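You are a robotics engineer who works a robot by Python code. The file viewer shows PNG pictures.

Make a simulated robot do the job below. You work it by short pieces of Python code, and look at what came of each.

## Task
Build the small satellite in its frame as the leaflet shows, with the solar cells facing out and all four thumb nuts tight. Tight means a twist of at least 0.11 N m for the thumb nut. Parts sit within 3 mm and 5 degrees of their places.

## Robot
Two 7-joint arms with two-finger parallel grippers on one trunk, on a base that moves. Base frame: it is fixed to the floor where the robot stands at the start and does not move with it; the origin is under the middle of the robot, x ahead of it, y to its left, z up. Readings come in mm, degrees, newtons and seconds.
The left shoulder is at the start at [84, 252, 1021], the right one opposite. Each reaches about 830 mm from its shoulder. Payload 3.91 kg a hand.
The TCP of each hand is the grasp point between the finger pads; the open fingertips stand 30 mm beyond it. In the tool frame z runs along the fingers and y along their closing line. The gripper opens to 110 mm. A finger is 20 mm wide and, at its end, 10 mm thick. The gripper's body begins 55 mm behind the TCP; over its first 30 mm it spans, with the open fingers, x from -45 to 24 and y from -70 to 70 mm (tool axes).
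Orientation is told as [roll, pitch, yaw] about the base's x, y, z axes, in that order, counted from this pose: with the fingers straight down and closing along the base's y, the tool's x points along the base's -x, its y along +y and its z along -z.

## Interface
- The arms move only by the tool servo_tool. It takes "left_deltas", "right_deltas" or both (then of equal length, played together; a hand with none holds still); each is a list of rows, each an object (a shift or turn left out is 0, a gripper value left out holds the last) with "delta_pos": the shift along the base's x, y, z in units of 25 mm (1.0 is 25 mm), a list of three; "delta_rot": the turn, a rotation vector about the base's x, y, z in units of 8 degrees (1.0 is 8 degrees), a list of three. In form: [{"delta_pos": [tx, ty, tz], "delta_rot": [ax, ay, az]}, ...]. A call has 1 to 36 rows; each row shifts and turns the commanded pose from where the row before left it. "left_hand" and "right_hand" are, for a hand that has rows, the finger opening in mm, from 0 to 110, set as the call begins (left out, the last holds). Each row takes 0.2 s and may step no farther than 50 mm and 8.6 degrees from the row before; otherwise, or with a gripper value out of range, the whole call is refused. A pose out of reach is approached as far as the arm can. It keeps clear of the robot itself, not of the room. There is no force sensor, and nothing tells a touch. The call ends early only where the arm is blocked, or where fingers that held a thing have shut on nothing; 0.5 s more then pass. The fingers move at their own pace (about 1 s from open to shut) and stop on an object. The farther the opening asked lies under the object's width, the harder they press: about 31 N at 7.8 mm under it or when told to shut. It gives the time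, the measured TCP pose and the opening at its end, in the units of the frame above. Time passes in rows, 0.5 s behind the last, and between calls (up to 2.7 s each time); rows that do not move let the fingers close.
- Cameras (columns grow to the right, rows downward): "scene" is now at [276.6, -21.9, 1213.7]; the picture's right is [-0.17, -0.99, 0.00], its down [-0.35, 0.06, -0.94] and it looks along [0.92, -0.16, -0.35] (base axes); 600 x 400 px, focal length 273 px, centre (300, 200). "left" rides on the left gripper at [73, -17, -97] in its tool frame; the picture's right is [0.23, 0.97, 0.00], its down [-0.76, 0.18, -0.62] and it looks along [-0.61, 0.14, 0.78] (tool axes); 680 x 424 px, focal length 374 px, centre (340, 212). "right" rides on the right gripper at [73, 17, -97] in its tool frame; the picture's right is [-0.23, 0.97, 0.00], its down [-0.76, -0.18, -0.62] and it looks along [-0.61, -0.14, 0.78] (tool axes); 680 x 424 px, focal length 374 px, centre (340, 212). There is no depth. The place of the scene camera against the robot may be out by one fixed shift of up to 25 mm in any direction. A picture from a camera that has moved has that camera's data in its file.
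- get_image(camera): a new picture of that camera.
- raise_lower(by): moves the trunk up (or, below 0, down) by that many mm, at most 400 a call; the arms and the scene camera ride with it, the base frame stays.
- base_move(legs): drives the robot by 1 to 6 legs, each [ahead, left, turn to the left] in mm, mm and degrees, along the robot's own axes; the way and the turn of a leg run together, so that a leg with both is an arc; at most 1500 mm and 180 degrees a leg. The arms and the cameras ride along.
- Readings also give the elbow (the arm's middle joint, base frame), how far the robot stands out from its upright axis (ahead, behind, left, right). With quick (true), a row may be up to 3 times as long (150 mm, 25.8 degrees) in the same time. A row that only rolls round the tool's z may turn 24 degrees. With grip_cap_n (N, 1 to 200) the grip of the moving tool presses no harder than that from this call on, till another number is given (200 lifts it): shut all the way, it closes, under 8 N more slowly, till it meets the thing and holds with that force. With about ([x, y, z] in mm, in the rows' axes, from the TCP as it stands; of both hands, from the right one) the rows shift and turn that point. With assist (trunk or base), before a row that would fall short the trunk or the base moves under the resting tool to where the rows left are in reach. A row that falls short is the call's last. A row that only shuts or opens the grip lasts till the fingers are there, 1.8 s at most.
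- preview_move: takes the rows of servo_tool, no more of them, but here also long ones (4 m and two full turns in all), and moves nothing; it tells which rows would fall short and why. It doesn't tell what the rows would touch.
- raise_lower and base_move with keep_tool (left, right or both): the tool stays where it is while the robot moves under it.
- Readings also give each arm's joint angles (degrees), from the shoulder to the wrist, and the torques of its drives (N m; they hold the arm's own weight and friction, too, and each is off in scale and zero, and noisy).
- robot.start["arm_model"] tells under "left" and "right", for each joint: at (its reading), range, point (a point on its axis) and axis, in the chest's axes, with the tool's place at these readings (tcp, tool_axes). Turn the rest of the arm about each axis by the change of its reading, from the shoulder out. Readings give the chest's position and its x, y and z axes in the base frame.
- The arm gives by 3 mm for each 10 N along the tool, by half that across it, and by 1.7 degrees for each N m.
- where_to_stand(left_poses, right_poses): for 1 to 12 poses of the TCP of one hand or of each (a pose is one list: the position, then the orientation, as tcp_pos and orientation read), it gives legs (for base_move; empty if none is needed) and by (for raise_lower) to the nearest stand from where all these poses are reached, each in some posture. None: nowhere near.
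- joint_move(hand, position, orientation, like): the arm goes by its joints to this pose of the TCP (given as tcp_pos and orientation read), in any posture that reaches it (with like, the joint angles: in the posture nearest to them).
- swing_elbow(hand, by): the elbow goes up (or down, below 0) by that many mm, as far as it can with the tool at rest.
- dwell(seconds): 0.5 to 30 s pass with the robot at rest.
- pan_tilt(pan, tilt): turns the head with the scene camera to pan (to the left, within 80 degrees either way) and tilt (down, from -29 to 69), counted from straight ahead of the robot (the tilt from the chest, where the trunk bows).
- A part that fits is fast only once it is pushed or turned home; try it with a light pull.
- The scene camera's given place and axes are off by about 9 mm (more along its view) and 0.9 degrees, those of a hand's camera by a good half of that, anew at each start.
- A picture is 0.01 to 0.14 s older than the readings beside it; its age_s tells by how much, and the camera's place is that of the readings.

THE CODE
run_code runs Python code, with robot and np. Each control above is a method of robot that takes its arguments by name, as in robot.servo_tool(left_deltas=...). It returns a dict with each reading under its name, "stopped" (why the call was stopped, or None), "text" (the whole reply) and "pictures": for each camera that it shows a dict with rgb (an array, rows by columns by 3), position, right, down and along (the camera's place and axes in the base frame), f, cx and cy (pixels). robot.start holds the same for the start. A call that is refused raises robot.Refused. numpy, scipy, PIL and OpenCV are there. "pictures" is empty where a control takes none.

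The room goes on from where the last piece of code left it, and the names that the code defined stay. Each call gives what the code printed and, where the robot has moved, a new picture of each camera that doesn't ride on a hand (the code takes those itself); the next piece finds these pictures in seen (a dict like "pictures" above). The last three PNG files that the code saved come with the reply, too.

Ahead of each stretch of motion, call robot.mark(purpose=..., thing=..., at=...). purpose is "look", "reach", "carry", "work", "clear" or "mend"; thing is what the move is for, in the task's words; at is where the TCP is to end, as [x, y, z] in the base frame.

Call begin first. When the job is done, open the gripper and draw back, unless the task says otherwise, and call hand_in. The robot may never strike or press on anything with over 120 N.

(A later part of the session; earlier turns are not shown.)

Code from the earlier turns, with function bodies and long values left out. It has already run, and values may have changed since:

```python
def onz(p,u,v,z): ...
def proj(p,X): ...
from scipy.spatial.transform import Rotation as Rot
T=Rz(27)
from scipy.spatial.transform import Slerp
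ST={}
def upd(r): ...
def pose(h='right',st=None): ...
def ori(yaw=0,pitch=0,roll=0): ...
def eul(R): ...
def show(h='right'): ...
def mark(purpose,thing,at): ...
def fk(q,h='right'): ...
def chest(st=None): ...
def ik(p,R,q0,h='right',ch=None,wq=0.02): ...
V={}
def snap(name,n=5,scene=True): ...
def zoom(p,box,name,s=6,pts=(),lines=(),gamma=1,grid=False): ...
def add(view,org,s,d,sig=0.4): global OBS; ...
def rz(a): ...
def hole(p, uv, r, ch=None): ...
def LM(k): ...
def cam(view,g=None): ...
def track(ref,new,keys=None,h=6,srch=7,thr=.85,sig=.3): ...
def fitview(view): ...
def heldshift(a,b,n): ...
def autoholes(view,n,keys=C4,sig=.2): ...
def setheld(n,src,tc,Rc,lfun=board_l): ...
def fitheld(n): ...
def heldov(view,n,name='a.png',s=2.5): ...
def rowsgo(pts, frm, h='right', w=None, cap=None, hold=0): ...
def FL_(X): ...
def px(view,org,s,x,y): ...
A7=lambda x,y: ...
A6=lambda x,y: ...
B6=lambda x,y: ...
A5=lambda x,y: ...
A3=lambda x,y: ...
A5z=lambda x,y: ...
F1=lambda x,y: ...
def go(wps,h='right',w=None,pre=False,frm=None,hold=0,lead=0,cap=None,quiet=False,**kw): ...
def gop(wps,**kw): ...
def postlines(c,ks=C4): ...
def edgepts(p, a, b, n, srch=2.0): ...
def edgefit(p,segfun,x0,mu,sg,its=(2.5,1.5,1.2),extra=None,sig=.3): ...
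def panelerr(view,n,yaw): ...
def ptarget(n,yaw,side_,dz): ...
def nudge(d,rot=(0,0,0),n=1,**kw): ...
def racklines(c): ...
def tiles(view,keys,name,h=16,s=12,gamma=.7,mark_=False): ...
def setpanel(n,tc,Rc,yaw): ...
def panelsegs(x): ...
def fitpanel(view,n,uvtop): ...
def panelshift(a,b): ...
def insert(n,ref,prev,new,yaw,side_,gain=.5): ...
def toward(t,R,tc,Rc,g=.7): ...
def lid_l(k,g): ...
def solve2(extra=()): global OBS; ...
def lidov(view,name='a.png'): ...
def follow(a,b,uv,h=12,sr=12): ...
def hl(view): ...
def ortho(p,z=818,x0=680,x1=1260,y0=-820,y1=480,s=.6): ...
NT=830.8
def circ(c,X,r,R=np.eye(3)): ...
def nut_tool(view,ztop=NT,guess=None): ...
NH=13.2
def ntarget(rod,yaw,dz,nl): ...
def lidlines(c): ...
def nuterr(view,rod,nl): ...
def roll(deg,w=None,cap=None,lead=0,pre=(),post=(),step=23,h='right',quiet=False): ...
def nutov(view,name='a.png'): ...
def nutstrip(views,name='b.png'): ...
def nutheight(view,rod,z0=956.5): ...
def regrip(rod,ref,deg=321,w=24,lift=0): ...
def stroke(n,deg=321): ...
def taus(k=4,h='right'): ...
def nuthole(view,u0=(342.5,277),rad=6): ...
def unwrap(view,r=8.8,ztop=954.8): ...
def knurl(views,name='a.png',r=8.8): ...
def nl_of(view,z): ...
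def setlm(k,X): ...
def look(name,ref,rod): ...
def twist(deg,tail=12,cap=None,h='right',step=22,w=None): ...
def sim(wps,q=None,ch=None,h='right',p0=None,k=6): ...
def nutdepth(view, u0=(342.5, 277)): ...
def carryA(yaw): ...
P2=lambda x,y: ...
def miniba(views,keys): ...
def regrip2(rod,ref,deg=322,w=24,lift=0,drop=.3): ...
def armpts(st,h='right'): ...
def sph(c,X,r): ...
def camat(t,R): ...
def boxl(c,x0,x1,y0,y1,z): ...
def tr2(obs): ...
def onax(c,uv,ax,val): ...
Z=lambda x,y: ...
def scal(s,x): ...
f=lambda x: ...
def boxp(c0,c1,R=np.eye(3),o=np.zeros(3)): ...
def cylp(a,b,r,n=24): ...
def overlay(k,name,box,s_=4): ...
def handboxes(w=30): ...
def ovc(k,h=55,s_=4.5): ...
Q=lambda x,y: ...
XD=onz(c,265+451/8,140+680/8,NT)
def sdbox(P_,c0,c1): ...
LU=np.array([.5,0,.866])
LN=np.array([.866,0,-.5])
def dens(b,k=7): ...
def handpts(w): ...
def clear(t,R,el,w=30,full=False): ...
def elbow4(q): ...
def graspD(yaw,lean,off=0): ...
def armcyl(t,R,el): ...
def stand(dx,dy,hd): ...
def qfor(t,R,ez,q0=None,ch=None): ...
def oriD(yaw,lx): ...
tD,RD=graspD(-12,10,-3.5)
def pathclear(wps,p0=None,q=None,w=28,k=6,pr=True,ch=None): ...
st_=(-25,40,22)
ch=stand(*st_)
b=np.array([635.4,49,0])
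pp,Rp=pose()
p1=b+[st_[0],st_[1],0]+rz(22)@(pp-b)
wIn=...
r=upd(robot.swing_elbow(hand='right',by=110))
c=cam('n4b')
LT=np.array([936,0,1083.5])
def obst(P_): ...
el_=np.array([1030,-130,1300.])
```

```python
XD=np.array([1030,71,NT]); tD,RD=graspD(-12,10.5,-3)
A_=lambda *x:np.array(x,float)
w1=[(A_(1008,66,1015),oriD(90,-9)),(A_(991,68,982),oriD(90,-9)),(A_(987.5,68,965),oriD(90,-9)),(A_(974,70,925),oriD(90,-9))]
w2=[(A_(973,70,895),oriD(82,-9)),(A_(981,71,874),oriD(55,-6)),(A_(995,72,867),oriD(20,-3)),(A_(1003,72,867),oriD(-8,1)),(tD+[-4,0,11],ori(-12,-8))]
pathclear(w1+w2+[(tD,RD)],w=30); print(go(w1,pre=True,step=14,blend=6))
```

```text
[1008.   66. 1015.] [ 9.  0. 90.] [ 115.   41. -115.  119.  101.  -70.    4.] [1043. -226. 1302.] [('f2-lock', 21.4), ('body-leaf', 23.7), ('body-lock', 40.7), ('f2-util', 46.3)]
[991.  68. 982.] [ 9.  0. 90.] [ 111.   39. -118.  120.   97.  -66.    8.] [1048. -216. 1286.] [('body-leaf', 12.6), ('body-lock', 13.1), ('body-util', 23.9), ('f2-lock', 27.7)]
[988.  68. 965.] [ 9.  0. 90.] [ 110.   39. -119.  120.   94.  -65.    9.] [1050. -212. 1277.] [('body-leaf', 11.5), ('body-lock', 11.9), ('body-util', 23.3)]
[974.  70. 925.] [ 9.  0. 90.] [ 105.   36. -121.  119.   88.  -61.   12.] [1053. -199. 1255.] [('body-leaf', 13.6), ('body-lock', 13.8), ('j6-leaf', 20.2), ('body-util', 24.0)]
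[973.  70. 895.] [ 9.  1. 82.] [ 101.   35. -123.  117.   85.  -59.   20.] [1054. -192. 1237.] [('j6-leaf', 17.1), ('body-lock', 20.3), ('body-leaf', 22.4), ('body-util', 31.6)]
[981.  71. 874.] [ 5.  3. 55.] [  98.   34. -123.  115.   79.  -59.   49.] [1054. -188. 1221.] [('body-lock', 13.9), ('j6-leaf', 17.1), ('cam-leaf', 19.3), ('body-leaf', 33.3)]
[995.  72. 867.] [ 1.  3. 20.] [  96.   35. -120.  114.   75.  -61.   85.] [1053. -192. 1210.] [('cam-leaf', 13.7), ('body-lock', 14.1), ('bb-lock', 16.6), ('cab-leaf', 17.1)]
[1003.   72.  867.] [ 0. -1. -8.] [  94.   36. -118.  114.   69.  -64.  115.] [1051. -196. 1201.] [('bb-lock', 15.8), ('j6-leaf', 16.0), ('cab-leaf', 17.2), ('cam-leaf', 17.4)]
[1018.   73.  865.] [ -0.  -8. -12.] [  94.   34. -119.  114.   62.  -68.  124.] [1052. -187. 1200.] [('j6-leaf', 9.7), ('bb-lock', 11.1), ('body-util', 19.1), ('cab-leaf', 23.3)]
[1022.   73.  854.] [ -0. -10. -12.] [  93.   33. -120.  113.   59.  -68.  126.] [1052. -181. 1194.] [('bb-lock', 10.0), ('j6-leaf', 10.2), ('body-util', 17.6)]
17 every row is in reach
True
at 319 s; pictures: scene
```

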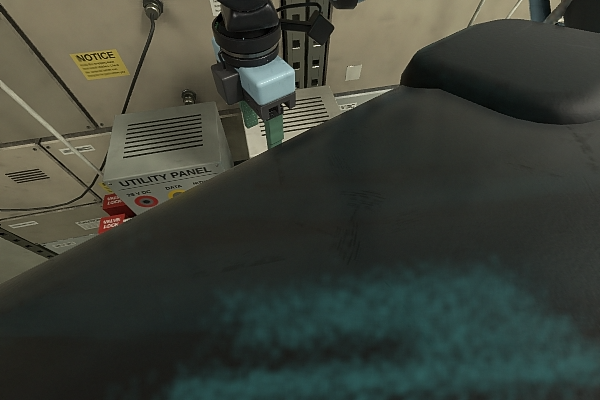

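```python
mark('reach','thumb nut',tD)
go(w1,frm=cam('n4b')['tcp'],w=30,step=14,blend=6)
snap('n4c'); c=cam('n4c')
print(clear(*pose(),elbow4(np.array(ST['right_joint angles'])),30,True))
pathclear(w2+[(tD,RD)],w=30)
zoom(V['n4c'],(0,0,680,424),'a.png',2,gamma=.7,pts=proj(c,np.array([XD,[1065,116,818]],float)))
zoom(V['s_n4c'],(120,0,480,240),'b.png',3.5,gamma=.6);
```

```text
t 322.3 right [975.48  69.74 925.6 ] [ 8.8 -0.1 90.2] w 29.8 stopped None
   q [105.7, 36.1, -121.5, 119.5, 88.5, -61.1, 12.1] tau [16.11, -0.39, 6.61, 1.01, 0.1, 0.07, 0.02] elbow [1053. -198. 1254.] chest [ 612.   85. 1252.]
[(18.7, 'body', 'lock'), (21.2, 'body', 'leaf'), (21.2, 'j6', 'leaf'), (25.1, 'flange', 'leaf'), (26.2, 'body', 'util')]
[973.  70. 895.] [ 9.  1. 82.] [ 102.   35. -123.  117.   85.  -59.   20.] [1055. -192. 1238.] [('j6-leaf', 17.3), ('body-lock', 19.3), ('body-leaf', 23.1), ('body-util', 31.6)]
[981.  71. 874.] [ 5.  3. 55.] [  99.   34. -123.  115.   79.  -59.   50.] [1054. -187. 1223.] [('body-lock', 13.9), ('j6-leaf', 17.1), ('cam-leaf', 19.3), ('body-leaf', 33.3)]
[995.  72. 867.] [ 1.  3. 20.] [  96.   35. -121.  114.   75.  -61.   85.] [1053. -191. 1211.] [('cam-leaf', 13.7), ('body-lock', 14.1), ('bb-lock', 16.6), ('cab-leaf', 17.1)]
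[1003.   72.  867.] [ 0. -1. -8.] [  94.   35. -118.  114.   69.  -64.  115.] [1051. -195. 1202.] [('bb-lock', 15.8), ('j6-leaf', 16.0), ('cab-leaf', 17.2), ('cam-leaf', 17.4)]
[1018.   73.  865.] [ -0.  -8. -12.] [  94.   34. -119.  114.   62.  -67.  124.] [1052. -186. 1202.] [('j6-leaf', 9.8), ('bb-lock', 11.1), ('body-util', 19.1), ('cab-leaf', 23.3)]
[1022.   73.  854.] [ -0. -10. -12.] [  93.   33. -120.  113.   59.  -68.  126.] [1052. -180. 1195.] [('bb-lock', 10.0), ('j6-leaf', 10.2), ('body-util', 17.6)]
at 322 s; pictures: scene, a.png, b.png
```

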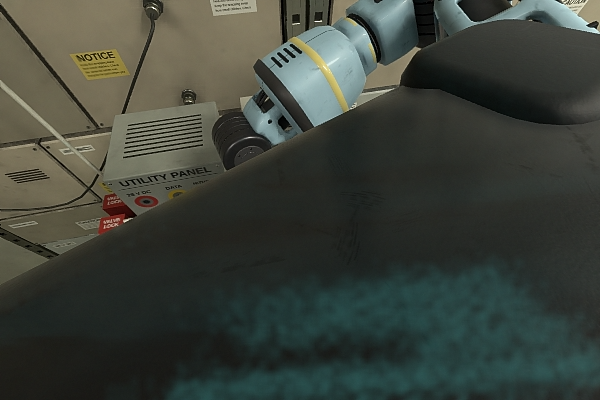

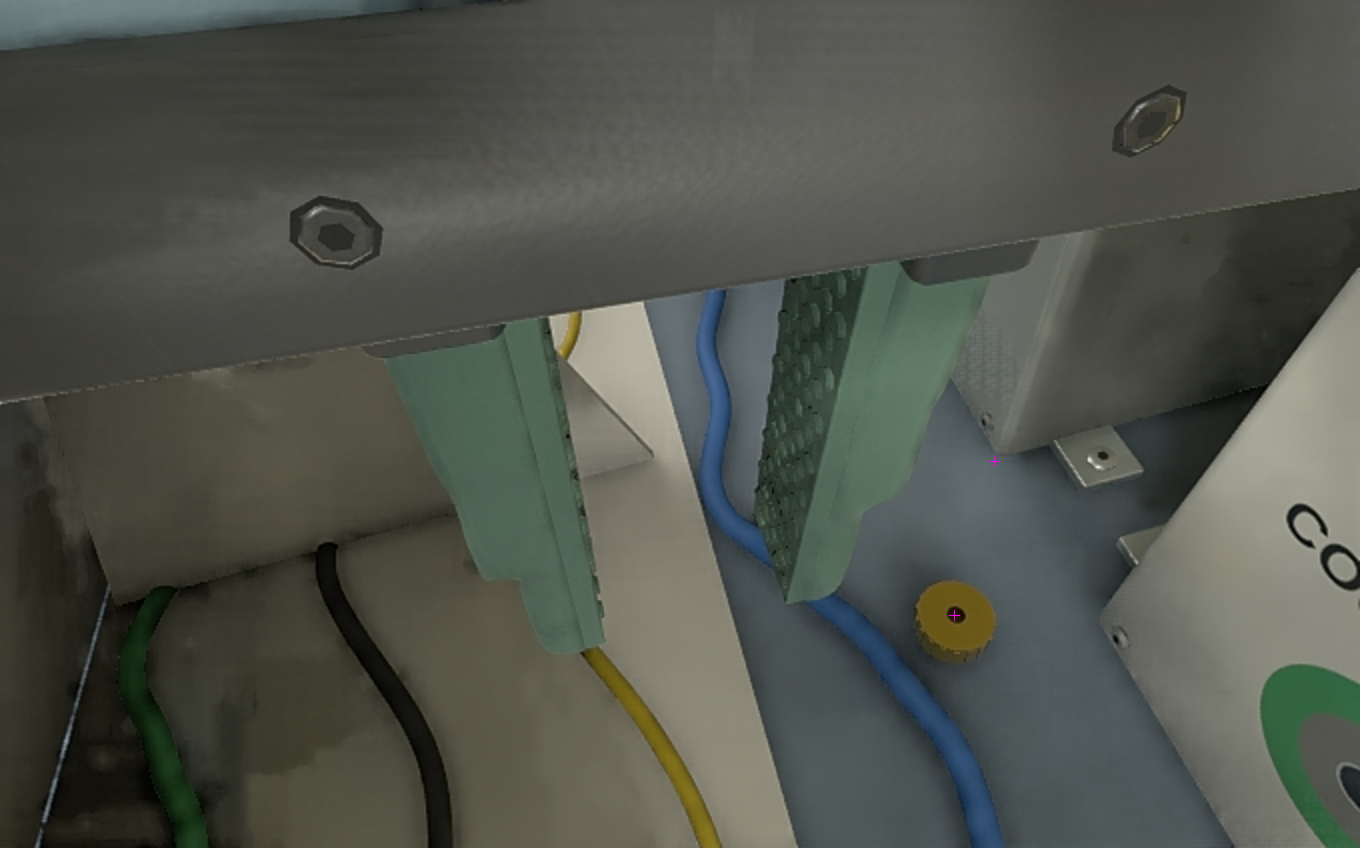

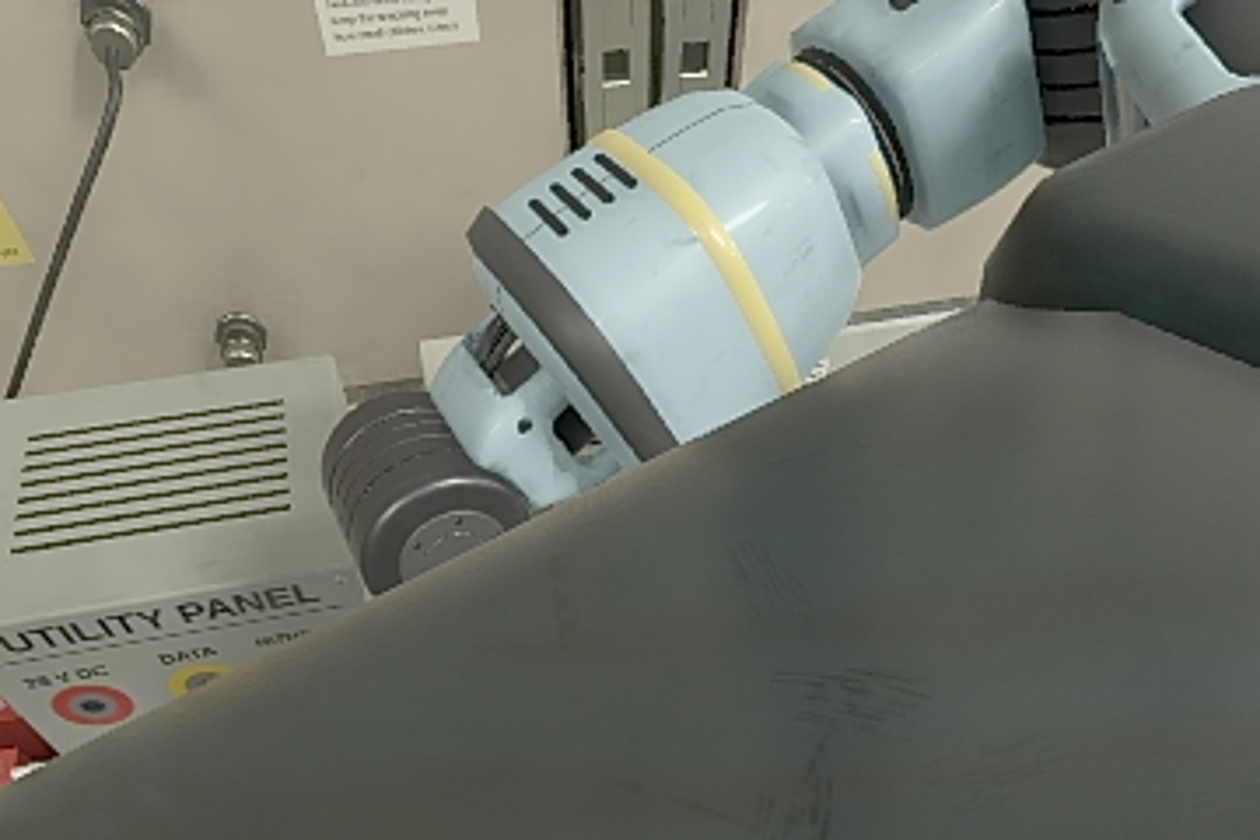

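```python
print('nut',onz(c,956/2,614/2,NT),'cable',[onz(c,x/2,y/2,821).round(1) for x,y in [(830,605),(885,658),(930,715),(965,770),(987,845)]])
XD=np.array([1030.1,71,NT])
def graspD(yaw,lean,off=0,gd=25.3):
    R=ori(yaw,-lean); return XD-R@[off,0,gd],R
for a_ in [(-5,11,-2),(-5,10.5,-2.5),(-8,10.5,-2.5),(0,11,-2.5)]: print(a_,graspD(*a_)[0],clear(*graspD(*a_),np.array([1050,-90,1150.]),30,True)[:3])
tD,RD=graspD(-6,10.5,-2.5)
w2=[(A_(973,70,895),oriD(82,-9)),(A_(981,71,874),oriD(55,-6)),(A_(995,72,868),oriD(20,-3)),(A_(1003,72,868),oriD(-3,1)),(tD+[-3.5,0,10],ori(-6,-8.5))]
pathclear(w2+[(tD,RD)],w=30)
gop(w2,frm=c['tcp'],step=12,rstep=7,blend=6)
snap('n4d'); nl_,X,uv,ax=nut_tool('n4d',guess=XD); print(nl_,X,uv,ax)
print(clear(*pose(),elbow4(np.array(ST['right_joint angles'])),30,True))
zoom(V['n4d'],(0,0,680,424),'a.png',2,gamma=.7,pts=[uv]);
```

```text
nut [1030.53   71.34  830.8 ] cable [array([1003.6,   86.2,  821. ]), array([1012. ,   68.8,  821. ]), array([1016.9,   53. ,  821. ]), array([1019.3,   39.6,  821. ]), array([1017.2,   24.5,  821. ])]
(-5, 11, -2) [1023.34   71.59  855.25] [(9.3, 'bb', 'lock'), (11.7, 'j6', 'leaf'), (20.6, 'fore', 'leaf')]
(-5, 10.5, -2.5) [1023.06   71.62  855.22] [(9.0, 'bb', 'lock'), (12.7, 'j6', 'leaf'), (21.3, 'fore', 'leaf')]
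(-8, 10.5, -2.5) [1023.1    71.98  855.22] [(9.2, 'bb', 'lock'), (12.8, 'j6', 'leaf'), (20.3, 'body', 'util')]
(0, 11, -2.5) [1022.82   71.    855.16] [(9.1, 'bb', 'lock'), (11.2, 'j6', 'leaf'), (20.8, 'fore', 'leaf')]
[973.  70. 895.] [ 9.  1. 82.] [ 102.   35. -123.  117.   85.  -59.   20.] [1055. -192. 1238.] [('j6-leaf', 17.3), ('body-lock', 19.3), ('body-leaf', 23.1), ('body-util', 31.6)]
[981.  71. 874.] [ 5.  3. 55.] [  99.   34. -123.  115.   79.  -59.   50.] [1054. -187. 1223.] [('body-lock', 13.9), ('j6-leaf', 17.1), ('cam-leaf', 19.3), ('body-leaf', 33.3)]
[995.  72. 868.] [ 1.  3. 20.] [  96.   35. -121.  114.   75.  -61.   85.] [1053. -191. 1212.] [('cam-leaf', 13.4), ('body-lock', 14.1), ('bb-lock', 16.6), ('cab-leaf', 16.6)]
[1003.   72.  868.] [ 0. -1. -3.] [  95.   35. -119.  115.   70.  -64.  110.] [1051. -194. 1205.] [('bb-lock', 15.8), ('j6-leaf', 15.8), ('cab-leaf', 16.7), ('cam-leaf', 16.8)]
[1020.   72.  865.] [ 0. -8. -6.] [  95.   34. -120.  115.   61.  -66.  119.] [1052. -188. 1204.] [('j6-leaf', 9.4), ('bb-lock', 10.3), ('cab-leaf', 20.9), ('body-util', 23.7)]
[1023.   72.  855.] [  0. -11.  -6.] [  94.   33. -121.  114.   58.  -67.  120.] [1052. -183. 1198.] [('bb-lock', 9.1), ('j6-leaf', 9.9), ('fore-leaf', 21.2), ('body-util', 23.4)]
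18 every row is in reach
t 326.2 right [1019.42   72.49  864.5 ] [ 0.2 -8.5 -6.4] w 29.8 stopped None
   q [95.7, 33.5, -121.2, 115.0, 61.8, -65.5, 119.6] tau [15.96, 0.0, 6.28, 2.0, -0.18, -0.14, 0.04] elbow [1053. -183. 1210.] chest [ 612.   85. 1252.]
[-6.18 -0.61 35.95] [1030.47   71.21  830.8 ] [339.55 276.95] [ 9.45 11.17]
[(9.6, 'j6', 'leaf'), (10.5, 'bb', 'lock'), (23.5, 'body', 'util'), (24.7, 'fore', 'leaf'), (25.2, 'brk', 'leaf')]
at 326 s; pictures: scene, a.png
```

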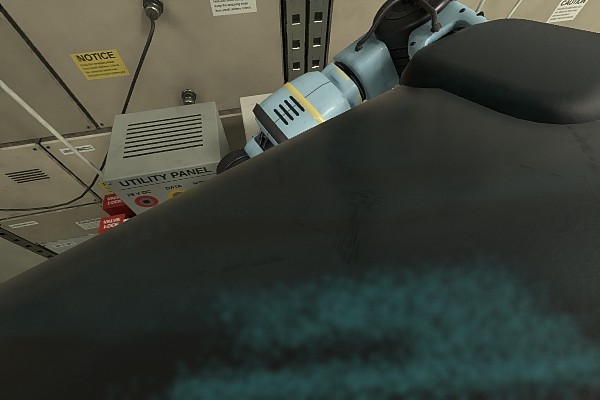

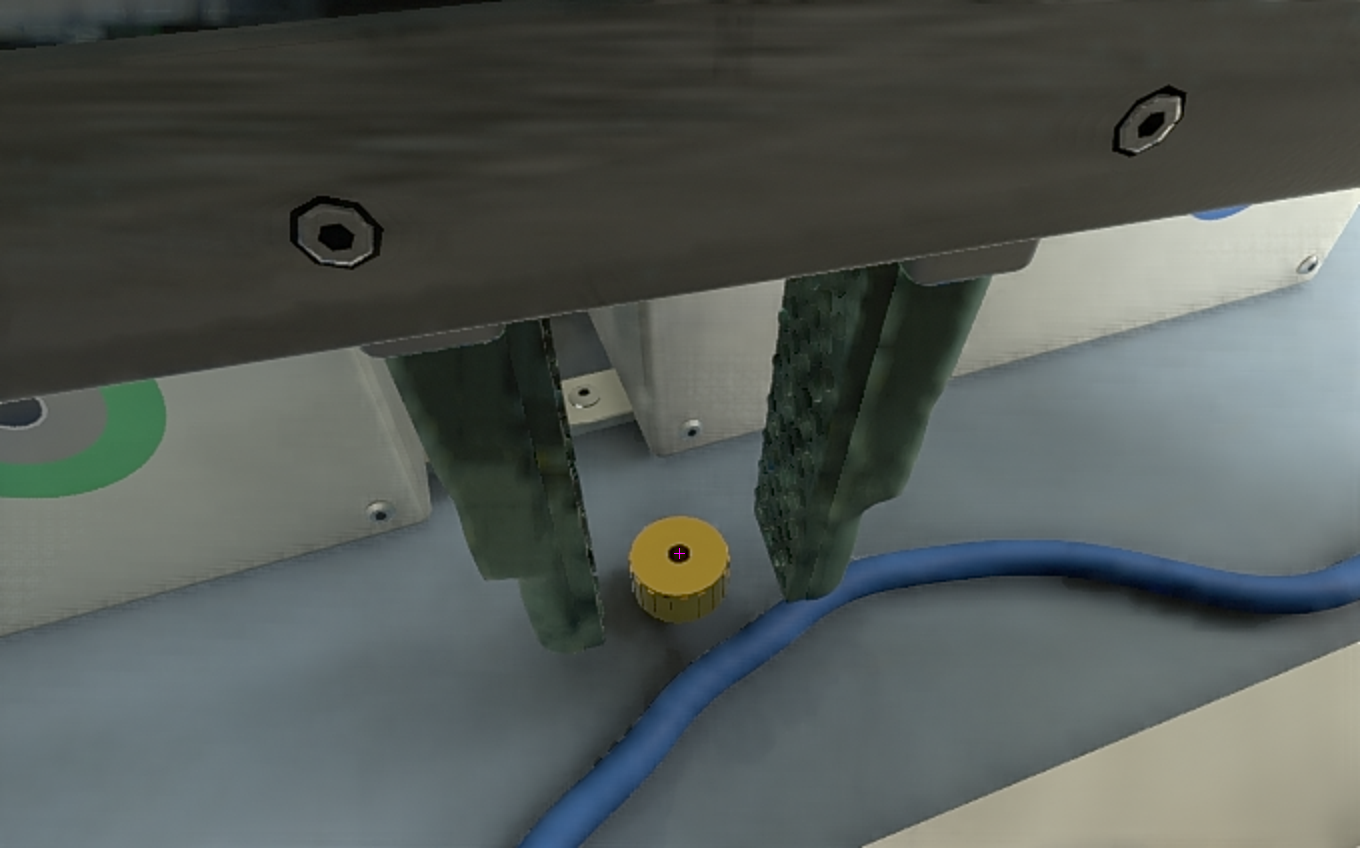

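```python
XD=X.copy(); tD,RD=graspD(-6,10,-1.8); mark('reach','thumb nut',tD)
go([(tD,RD)],frm=cam('n4d')['tcp'],step=5)
snap('n4e',scene=False); c=cam('n4e'); uv,ax=nuthole('n4e',proj(c,XD)); tc,Rc=c['tcp']; X=onz(c,*uv,NT); print(Rc.T@(X-tc),X,uv,ax)
zoom(V['n4e'],(220,150,460,380),'a.png',4,gamma=.7,pts=[uv],lines=[circ(c,X,8.95)]);
```

```text
t 327.3 right [1023.93   71.43  855.1 ] [ -0.1 -10.   -5.6] w 29.8 stopped None
   q [94.6, 33.1, -121.9, 113.9, 59.3, -65.4, 119.7] tau [16.04, 0.72, 6.41, 1.65, -0.03, 0.01, -0.04] elbow [1051. -184. 1203.] chest [ 612.   85. 1252.]
[-1.54  1.15 24.95] [1029.38   71.19  830.8 ] [337.43 273.95] [ 9.82 12.6 ]
at 327 s; pictures: scene, a.png
```

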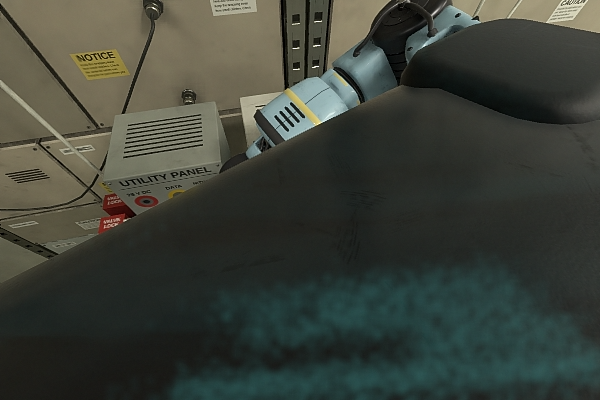

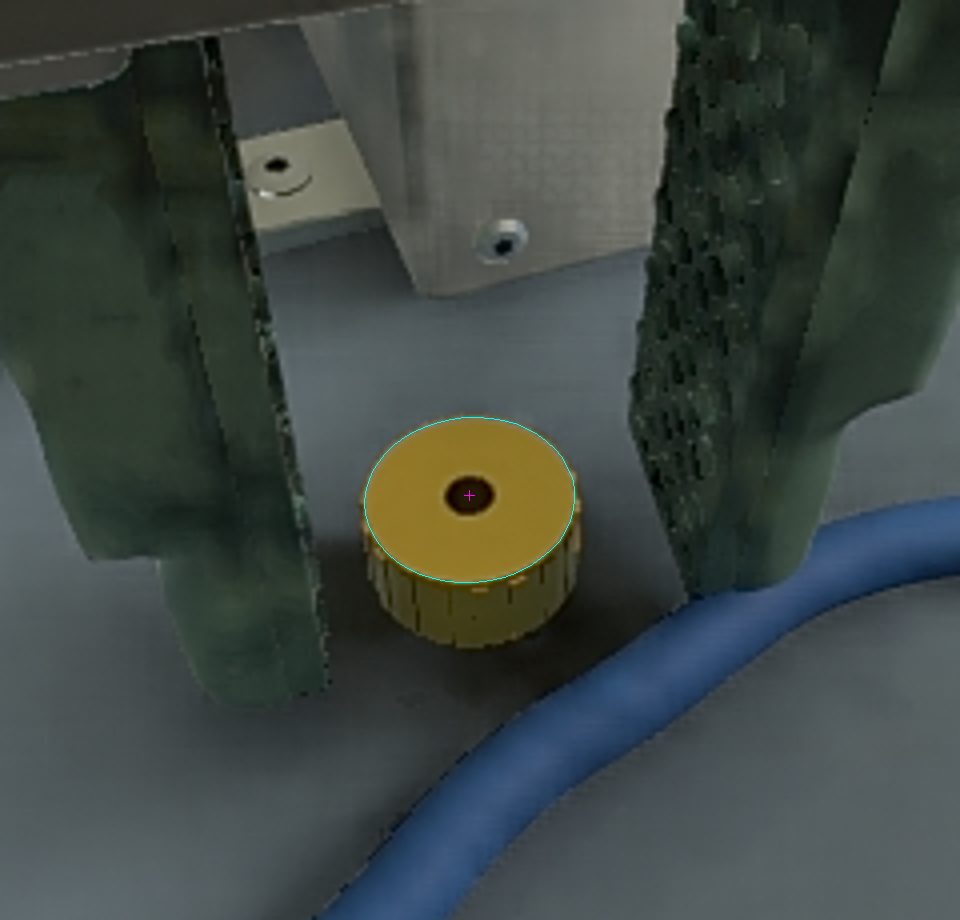

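```python
nudge(Rc@[0,.7,0],w=0,hold=2,cap=26)
snap('n4f',scene=False); c=cam('n4f'); uv,ax=nuthole('n4f',(340,273)); tc,Rc=c['tcp']; X=onz(c,*uv,NT); nl=Rc.T@(X-tc); nax=Rc.T@[0,0,-1.]; print(nl,nax,X,uv,ax)
zoom(V['n4f'],(290,225,400,335),'a.png',8,gamma=.7,pts=[uv],lines=[circ(c,X,8.95),circ(c,X-[0,0,8.5],9.1)[14:36]]);
```

```text
t 328.7 right [1025.23   71.78  854.4 ] [ -0.1 -10.   -5.6] w 15.3 stopped None
   q [94.6, 33.0, -121.8, 113.7, 59.4, -65.4, 119.7] tau [16.14, 0.11, 6.29, 1.73, -0.13, -0.04, -0.01] elbow [1053. -181. 1202.] chest [ 612.   85. 1252.]
[-1.14  0.   24.54] [0.17 0.   0.98] [1030.06   71.06  830.8 ] [340.99 273.67] [ 9.71 12.44]
at 329 s; pictures: scene, a.png
```

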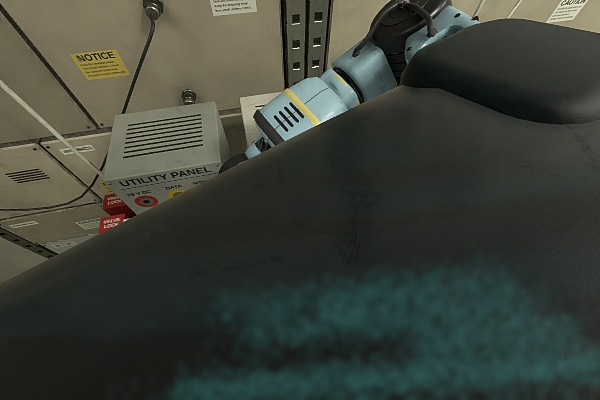

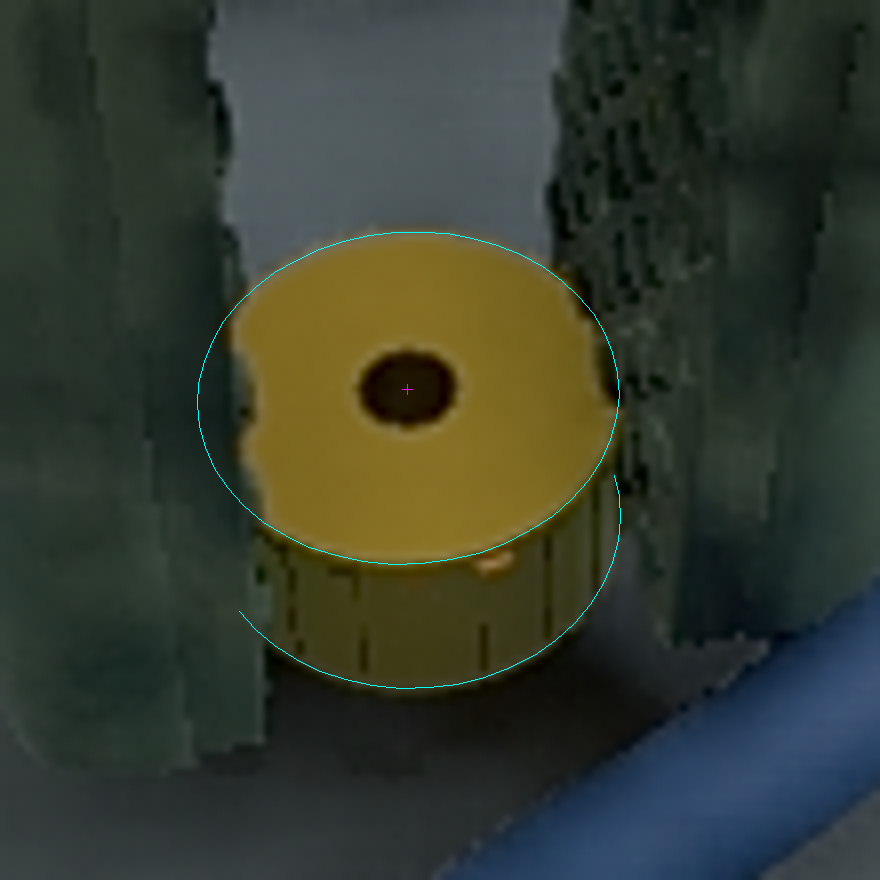

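```python
tc,Rc=cam('n4f')['tcp']
wo=[(tc+[-2.5,0,12],ori(-6,-8.5)),(A_(1003,72,870),oriD(-3,1)),(A_(995,72,870),oriD(20,-3)),(A_(981,71,874),oriD(55,-6)),(A_(973,70,895),oriD(82,-9)),(A_(974,70,925),oriD(90,-9)),(A_(987.5,68,965),oriD(90,-9)),(A_(991,68,982),oriD(90,-9)),(A_(1008,66,1015),oriD(90,-9)),(A_(1006,50,1060),oriD(95,-5))]
q=pathclear(wo,w=16); print(go(wo,pre=True,frm=(tc,Rc),step=15,rstep=7.5,blend=6))
def ntarget2(rod,yaw,dz):
    R=ori(yaw,-np.degrees(np.arcsin(nax[0]))); return LM('F.rt'+rod)+[0,0,dz]-R@(nl+NH*nax),R
for hd in (0,-10,-22):
  for yaw in (150,):
    tg,Rg=ntarget2('FL',yaw,3); ch=stand(0,0,hd); b=np.array([616.6,86.4,0]); print(hd)
    sim([(A_(1003,-150,1065),ori(110,-4)),(A_(985,-270,1055),ori(122,-6)),(tg+[0,0,25],Rg),(tg,Rg)],q=q,ch=ch,p0=(b+rz(hd)@(wo[-1][0]-b),rz(hd)@wo[-1][1]))
```

```text
[1022.   72.  867.] [ 0. -8. -6.] [  96.   34. -121.  115.   62.  -66.  119.] [1053. -186. 1209.] [('bb-lock', 6.5), ('j6-leaf', 10.9), ('body-util', 20.1)]
[1003.   72.  870.] [ 0. -1. -3.] [  96.   35. -120.  115.   70.  -63.  111.] [1052. -193. 1210.] [('bb-lock', 9.3), ('j6-leaf', 11.4), ('cab-leaf', 18.9), ('body-util', 23.4)]
[995.  72. 870.] [ 1.  3. 20.] [  97.   34. -121.  114.   76.  -60.   85.] [1053. -190. 1216.] [('cam-leaf', 15.0), ('cab-leaf', 15.7), ('bb-lock', 15.8), ('j6-leaf', 16.1)]
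[981.  71. 874.] [ 5.  3. 55.] [  99.   34. -124.  115.   80.  -58.   50.] [1054. -186. 1225.] [('cam-leaf', 12.7), ('body-lock', 14.1), ('cab-leaf', 15.8), ('j6-leaf', 17.5)]
[973.  70. 895.] [ 9.  1. 82.] [ 102.   35. -123.  117.   85.  -58.   20.] [1054. -191. 1240.] [('body-lock', 13.9), ('j6-leaf', 17.1), ('cam-leaf', 21.3), ('body-util', 31.6)]
[974.  70. 925.] [ 9.  0. 90.] [ 106.   36. -122.  119.   89.  -61.   12.] [1053. -198. 1258.] [('j6-leaf', 17.2), ('body-lock', 19.9), ('body-leaf', 20.5)]
[988.  68. 965.] [ 9.  0. 90.] [ 110.   38. -119.  120.   95.  -64.    9.] [1049. -211. 1280.] [('body-leaf', 12.2), ('body-lock', 12.8), ('body-util', 23.7), ('j6-leaf', 25.0)]
[991.  68. 982.] [ 9.  0. 90.] [ 112.   39. -118.  120.   97.  -66.    8.] [1047. -215. 1289.] [('body-leaf', 11.5), ('body-lock', 11.9), ('body-util', 23.3)]
[1008.   66. 1015.] [ 9.  0. 90.] [ 115.   41. -116.  119.  102.  -70.    4.] [1043. -225. 1305.] [('body-leaf', 14.1), ('body-lock', 15.3), ('body-util', 25.5), ('f2-lock', 32.0)]
[1006.   50. 1060.] [ 5. -0. 95.] [ 121.   44. -114.  124.  103.  -74.    1.] [1030. -248. 1329.] [('body-leaf', 21.9), ('f2-lock', 34.1), ('f1-leaf', 45.1), ('body-lock', 48.9)]
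27 every row is in reach
True
0
[ 129.   90. -117.  138.   94.  -88.  -40.] 0.0 [ 874. -440. 1248.]
[ 128.  115. -111.  134.   91. -100.  -78.] 0.0 [ 753. -469. 1187.]
[ 117.  143.  -98.  110.   82. -105. -160.] 0.0 [ 589. -439. 1176.]
[ 118.  143. -102.  109.   80. -102. -160.] 0.0 [ 589. -437. 1169.]
-10
[ 126.   72. -117.  130.   97.  -80.  -43.] 0.0 [ 865. -434. 1291.]
[ 128.   95. -117.  127.   94.  -90.  -77.] 0.0 [ 757. -482. 1236.]
[ 120.  127. -105.  109.   84. -103. -154.] 0.0 [ 582. -469. 1184.]
[ 120.  127. -109.  108.   82. -100. -155.] 0.0 [ 582. -468. 1180.]
-22
[ 120.   53. -113.  119.  100.  -76.  -48.] 0.0 [ 842. -416. 1313.]
[ 122.   72. -115.  117.   99.  -81.  -79.] 0.0 [ 753. -474. 1283.]
[ 121.  105. -113.  104.   89.  -96. -150.] 0.0 [ 578. -494. 1216.]
[ 120.  104. -117.  103.   88.  -92. -150.] 0.0 [ 580. -494. 1217.]
at 329 s; pictures: scene
```

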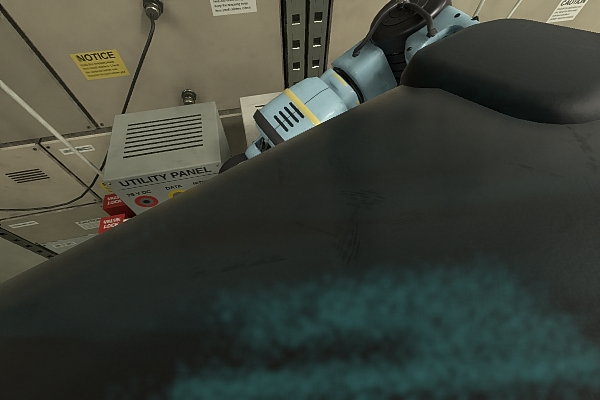

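```python
wo[-1]=(A_(1018,55,1070),oriD(102,-5)); wo.append((A_(1028,20,1130),ori(118,-4)))
tg,Rg=ntarget2('FL',155,3); mark('carry','thumb nut',tg)
gop(wo,frm=(tc,Rc),step=16,rstep=7.5,blend=6)
snap('n4g',scene=False); uv,ax=nuthole('n4g',(340,273)); print(uv,ax)
zoom(V['n4g'],(0,0,680,424),'a.png',2,gamma=.7,lines=[proj(cam('n4g'),np.array([[938.6,y,1082] for y in (-20,100,240)]))]);
```

```text
31 every row is in reach
t 335.4 right [1027.48   20.24 1130.2 ] [  0.   -4.  118.1] w 15.3 stopped None
   q [128.7, 53.0, -109.2, 124.8, 107.8, -80.2, -28.4] tau [13.44, -3.01, 6.69, -1.86, -0.07, 0.13, -0.02] elbow [1002. -298. 1346.] chest [ 612.   85. 1252.]
[341.02 273.8 ] [ 9.85 12.49]
at 335 s; pictures: scene, a.png
```

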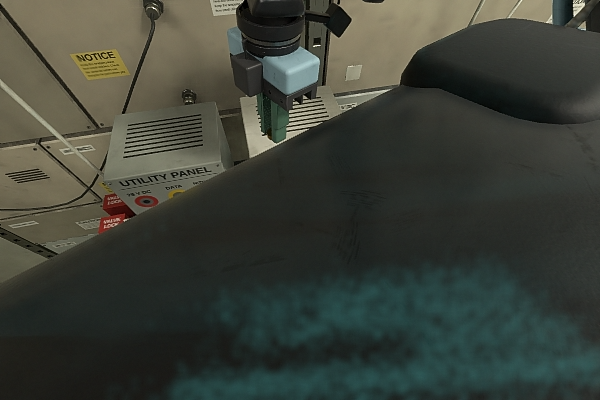

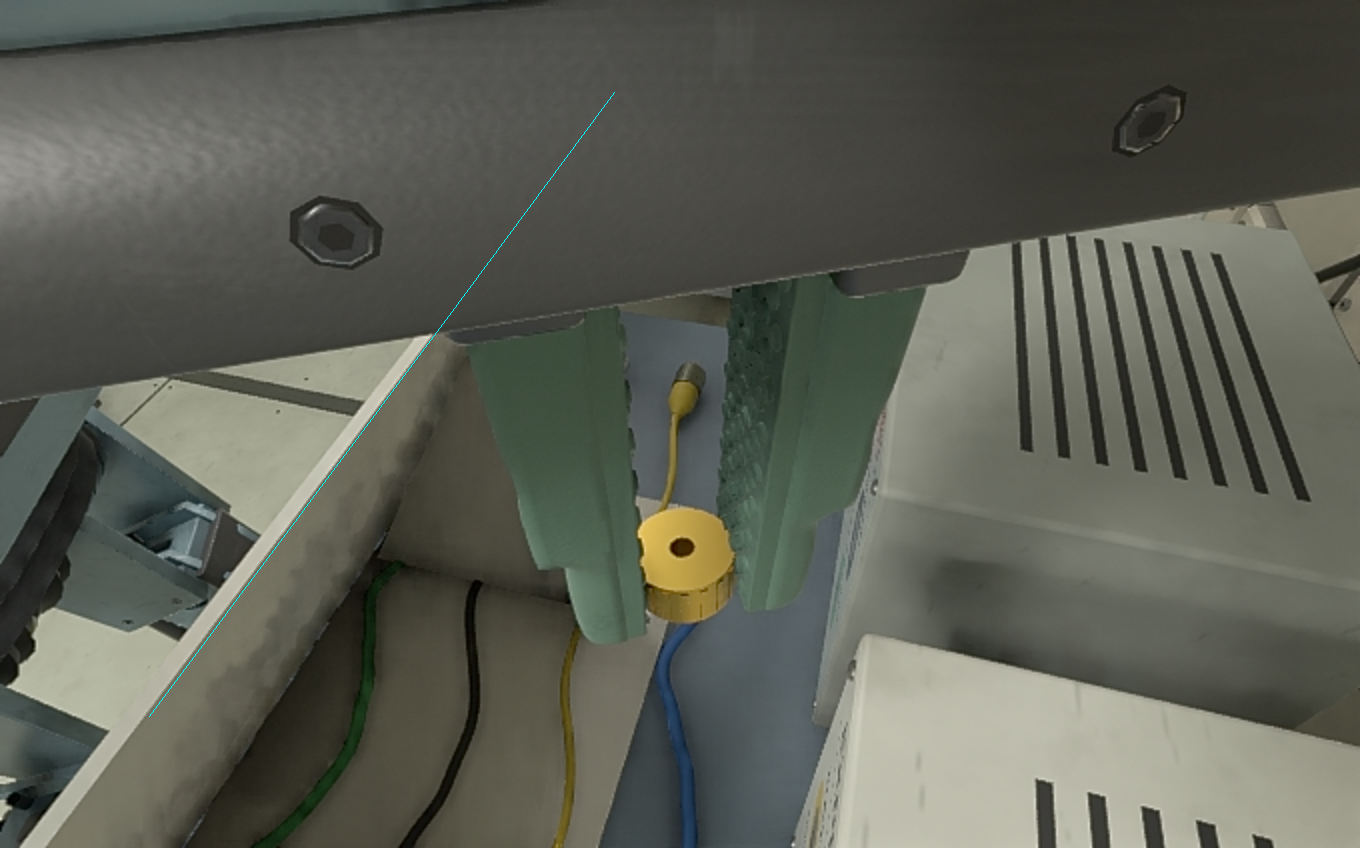

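```python
r=upd(robot.base_move(legs=[[0,0,-22]])); show(); assert not r['stopped']
tg,Rg=ntarget2('FL',155,4); pp,Rp=pose()
wps=[(A_(965,-270,1115),ori(112,-6)),(tg+[8,25,32],ori(151,-10)),(tg+[0,0,12],Rg),(tg,Rg)]
pathclear(wps,w=16)
gop(wps,blend=25)
snap('n4h',scene=False); print(nuthole('n4h',(340,273))); nutov('n4h','b.png')
setlm('ntFR',np.r_[LM('F.rtFR')[:2],954.7])
c=cam('n4h')
ks=[k for k in ['ntFR','ntBL','lcFL','st1','st2','pa1','pa2','F.scFL','F.eoFL','F.eiFL','F.baFL'] if 0<proj(c,LM(k))[0]<680 and proj(c,LM(k))[1]<424];print({k:proj(c,LM(k)) for k in ks})
cv=tiles('n4h',ks+['F.rtFL'],'a.png',mark_=True)
```

```text
t 337.0 right [ 970.99 -128.08 1129.7 ] [ 0.  -4.1 96. ] w 15.3 stopped None
   q [128.7, 53.0, -109.2, 124.8, 107.8, -80.2, -28.4] tau [13.93, -3.16, 6.98, -1.93, 0.07, 0.01, 0.01] elbow [ 828. -416. 1347.] chest [ 613.   88. 1252.]
[ 965. -270. 1115.] [ -0.  -6. 112.] [ 129.   76. -112.  121.  105.  -89.  -68.] [ 731. -480. 1291.] [('f1-leaf', 12.6), ('f2-leaf', 35.2), ('body-leaf', 93.5), ('bb-leaf', 101.0)]
[ 865. -482. 1023.] [  0. -10. 151.] [ 124.  104. -115.  108.   90.  -98. -146.] [ 585. -494. 1215.] [('f2-leaf', 100.0), ('f1-leaf', 111.4), ('bb-leaf', 111.5), ('body-leaf', 126.9)]
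[ 857. -507. 1003.] [  0. -10. 155.] [ 123.  105. -117.  104.   88.  -95. -155.] [ 580. -493. 1214.] [('body-leaf', 248.8), ('f2-leaf', 272.9), ('bb-leaf', 278.7)]
[ 857. -507.  991.] [  0. -10. 155.] [ 122.  104. -119.  103.   87.  -93. -155.] [ 581. -493. 1214.] [('body-leaf', 267.7), ('f2-leaf', 293.6), ('bb-leaf', 298.2)]
14 every row is in reach
t 340.3 right [ 856.84 -507.17  989.5 ] [  0.3  -9.8 154.7] w 15.3 stopped None
   q [122.4, 104.3, -118.9, 103.4, 87.1, -92.9, -154.4] tau [4.07, -6.52, 7.65, 0.7, 0.11, -0.05, -0.04] elbow [ 580. -495. 1213.] chest [ 613.   87. 1252.]
(array([341.12, 273.92]), array([ 9.82, 12.31]))
{'ntFR': array([221.17, 374.46]), 'lcFL': array([366.2 , 251.11]), 'st1': array([306.73, 296.4 ]), 'st2': array([313.73, 304.83]), 'pa1': array([304.23, 404.05]), 'pa2': array([352.79, 365.73]), 'F.scFL': array([391.83, 351.49]), 'F.eoFL': array([390.12, 338.51]), 'F.eiFL': array([407.86, 356.7 ]), 'F.baFL': array([367.41, 334.57])}
at 340 s; pictures: scene, b.png, a.png
```

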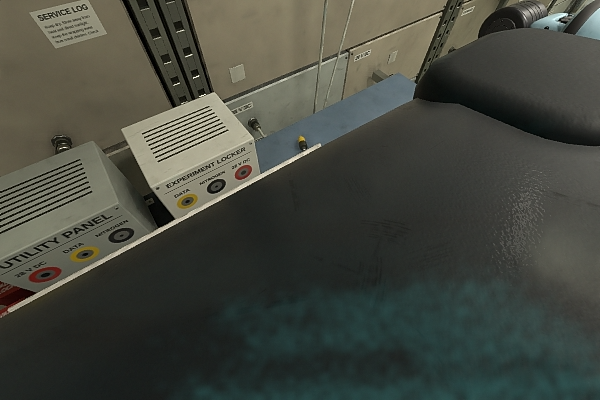

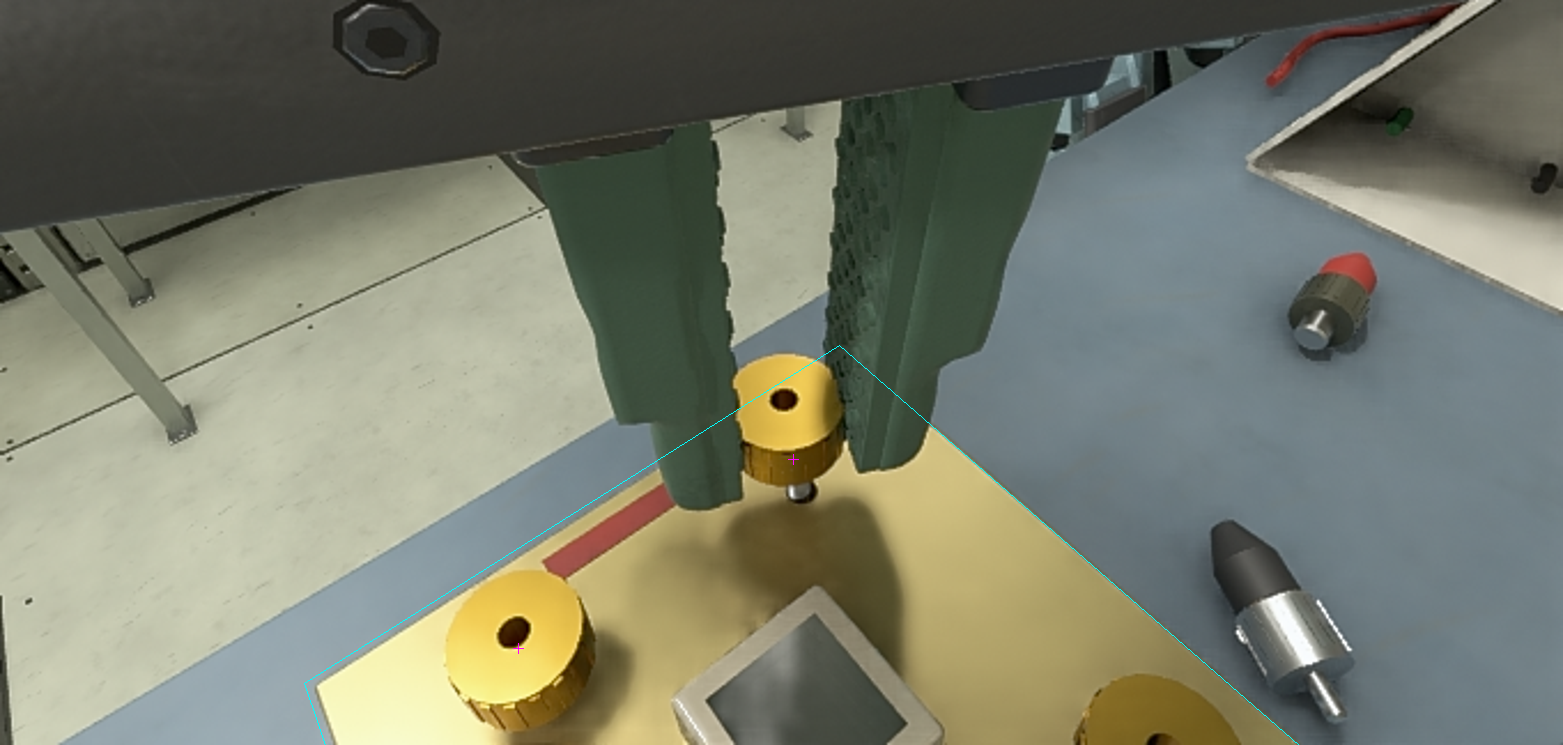

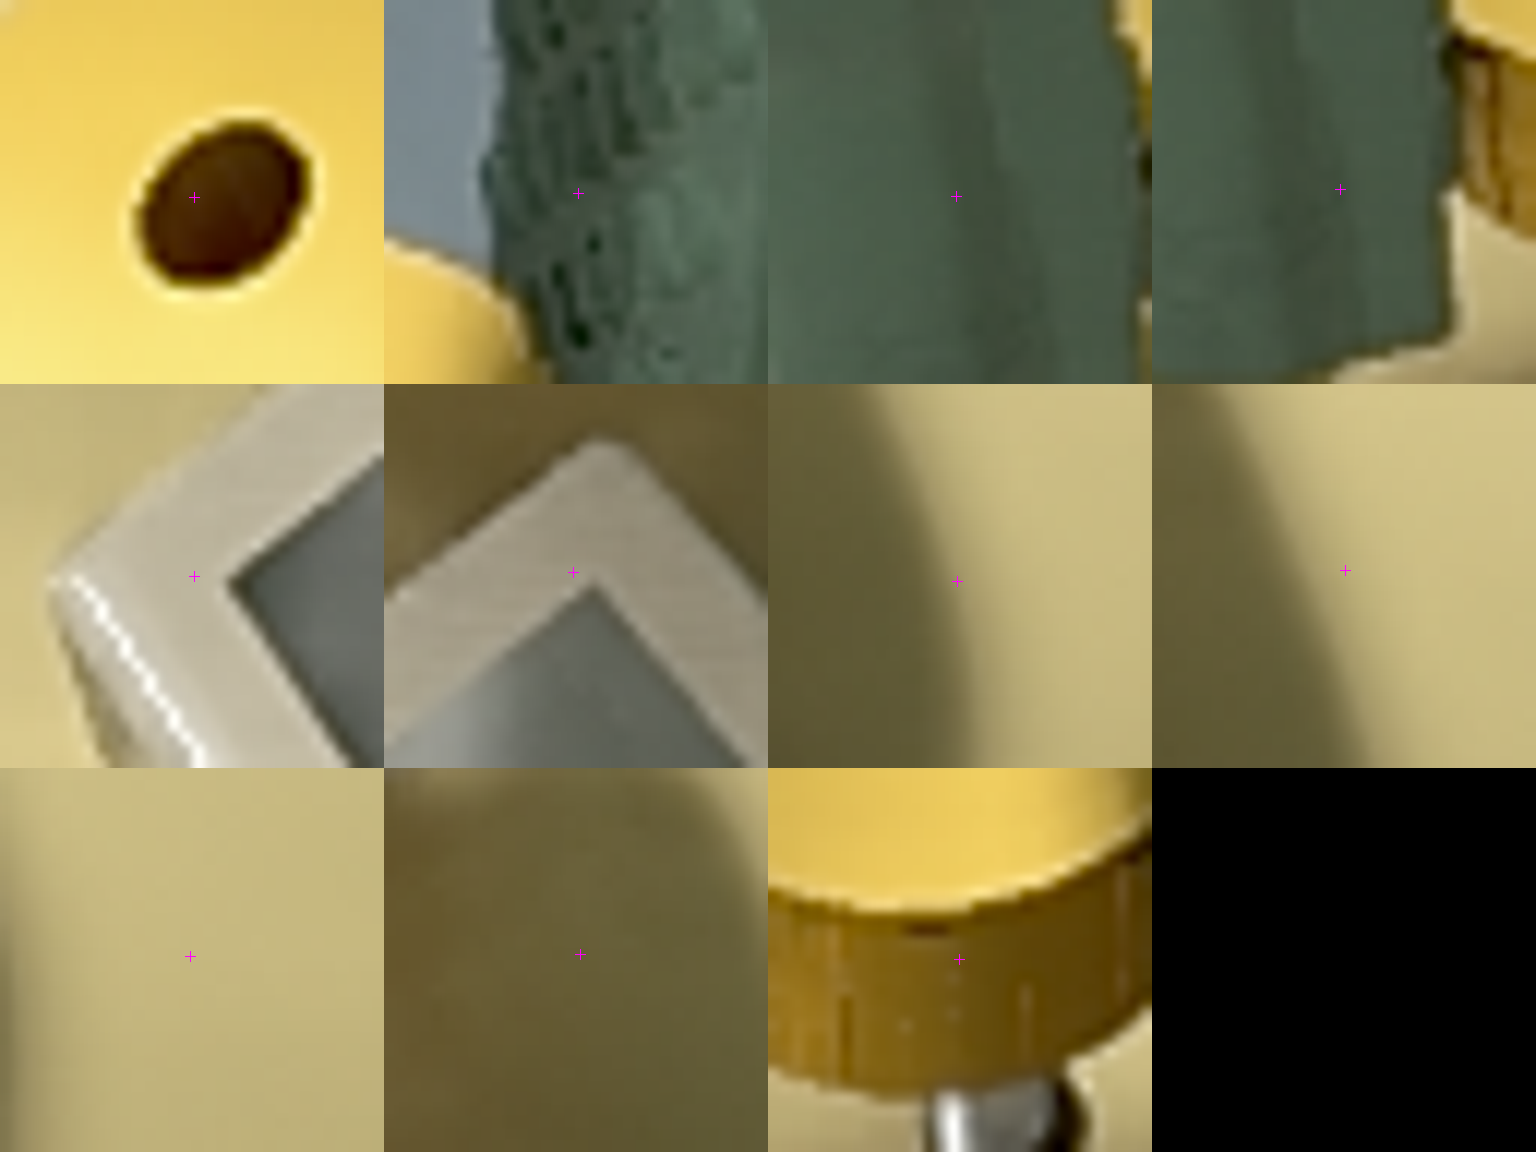

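```python
add('n4h',(0,0),1,{'ntFR':hole(V['n4h'],cv(224,204),7)[0],'pa1':cv(229,582),'pa2':cv(593,584)},.3)
fitview('n4h'); c=cam('n4h')
setlm('st3',onz(c,*P2(543,562),941.9)); setlm('lcFR',onz(c,*P2(314,685),941.5)); setlm('pa3',onz(c,*P2(908,723),952.8)); setlm('hoFL',np.r_[LM('F.rtFL')[:2],941.7])
setlm('pinR',onz(c,*P2(1310,334),829)); setlm('pinK',onz(c,*P2(1333,715),829)); setlm('lfc',onz(c,*P2(1250,165),820))
ks=['st3','lcFR','pa3','hoFL','pinR','pinK','lfc']
cv1=tiles('n4h',ks,'a.png')
cv2_=tiles('n2h',['st3','pa3'],'b.png',gamma=1.3)
cv3=tiles('n1z',['st3','lcFR'],'c.png',gamma=1.3)
```

```text
n4h n 3 med 0.18 d [-0.29 -0.52  0.7  -0.   -0.   -0.  ] dropped []
at 340 s; pictures: a.png, b.png, c.png
```

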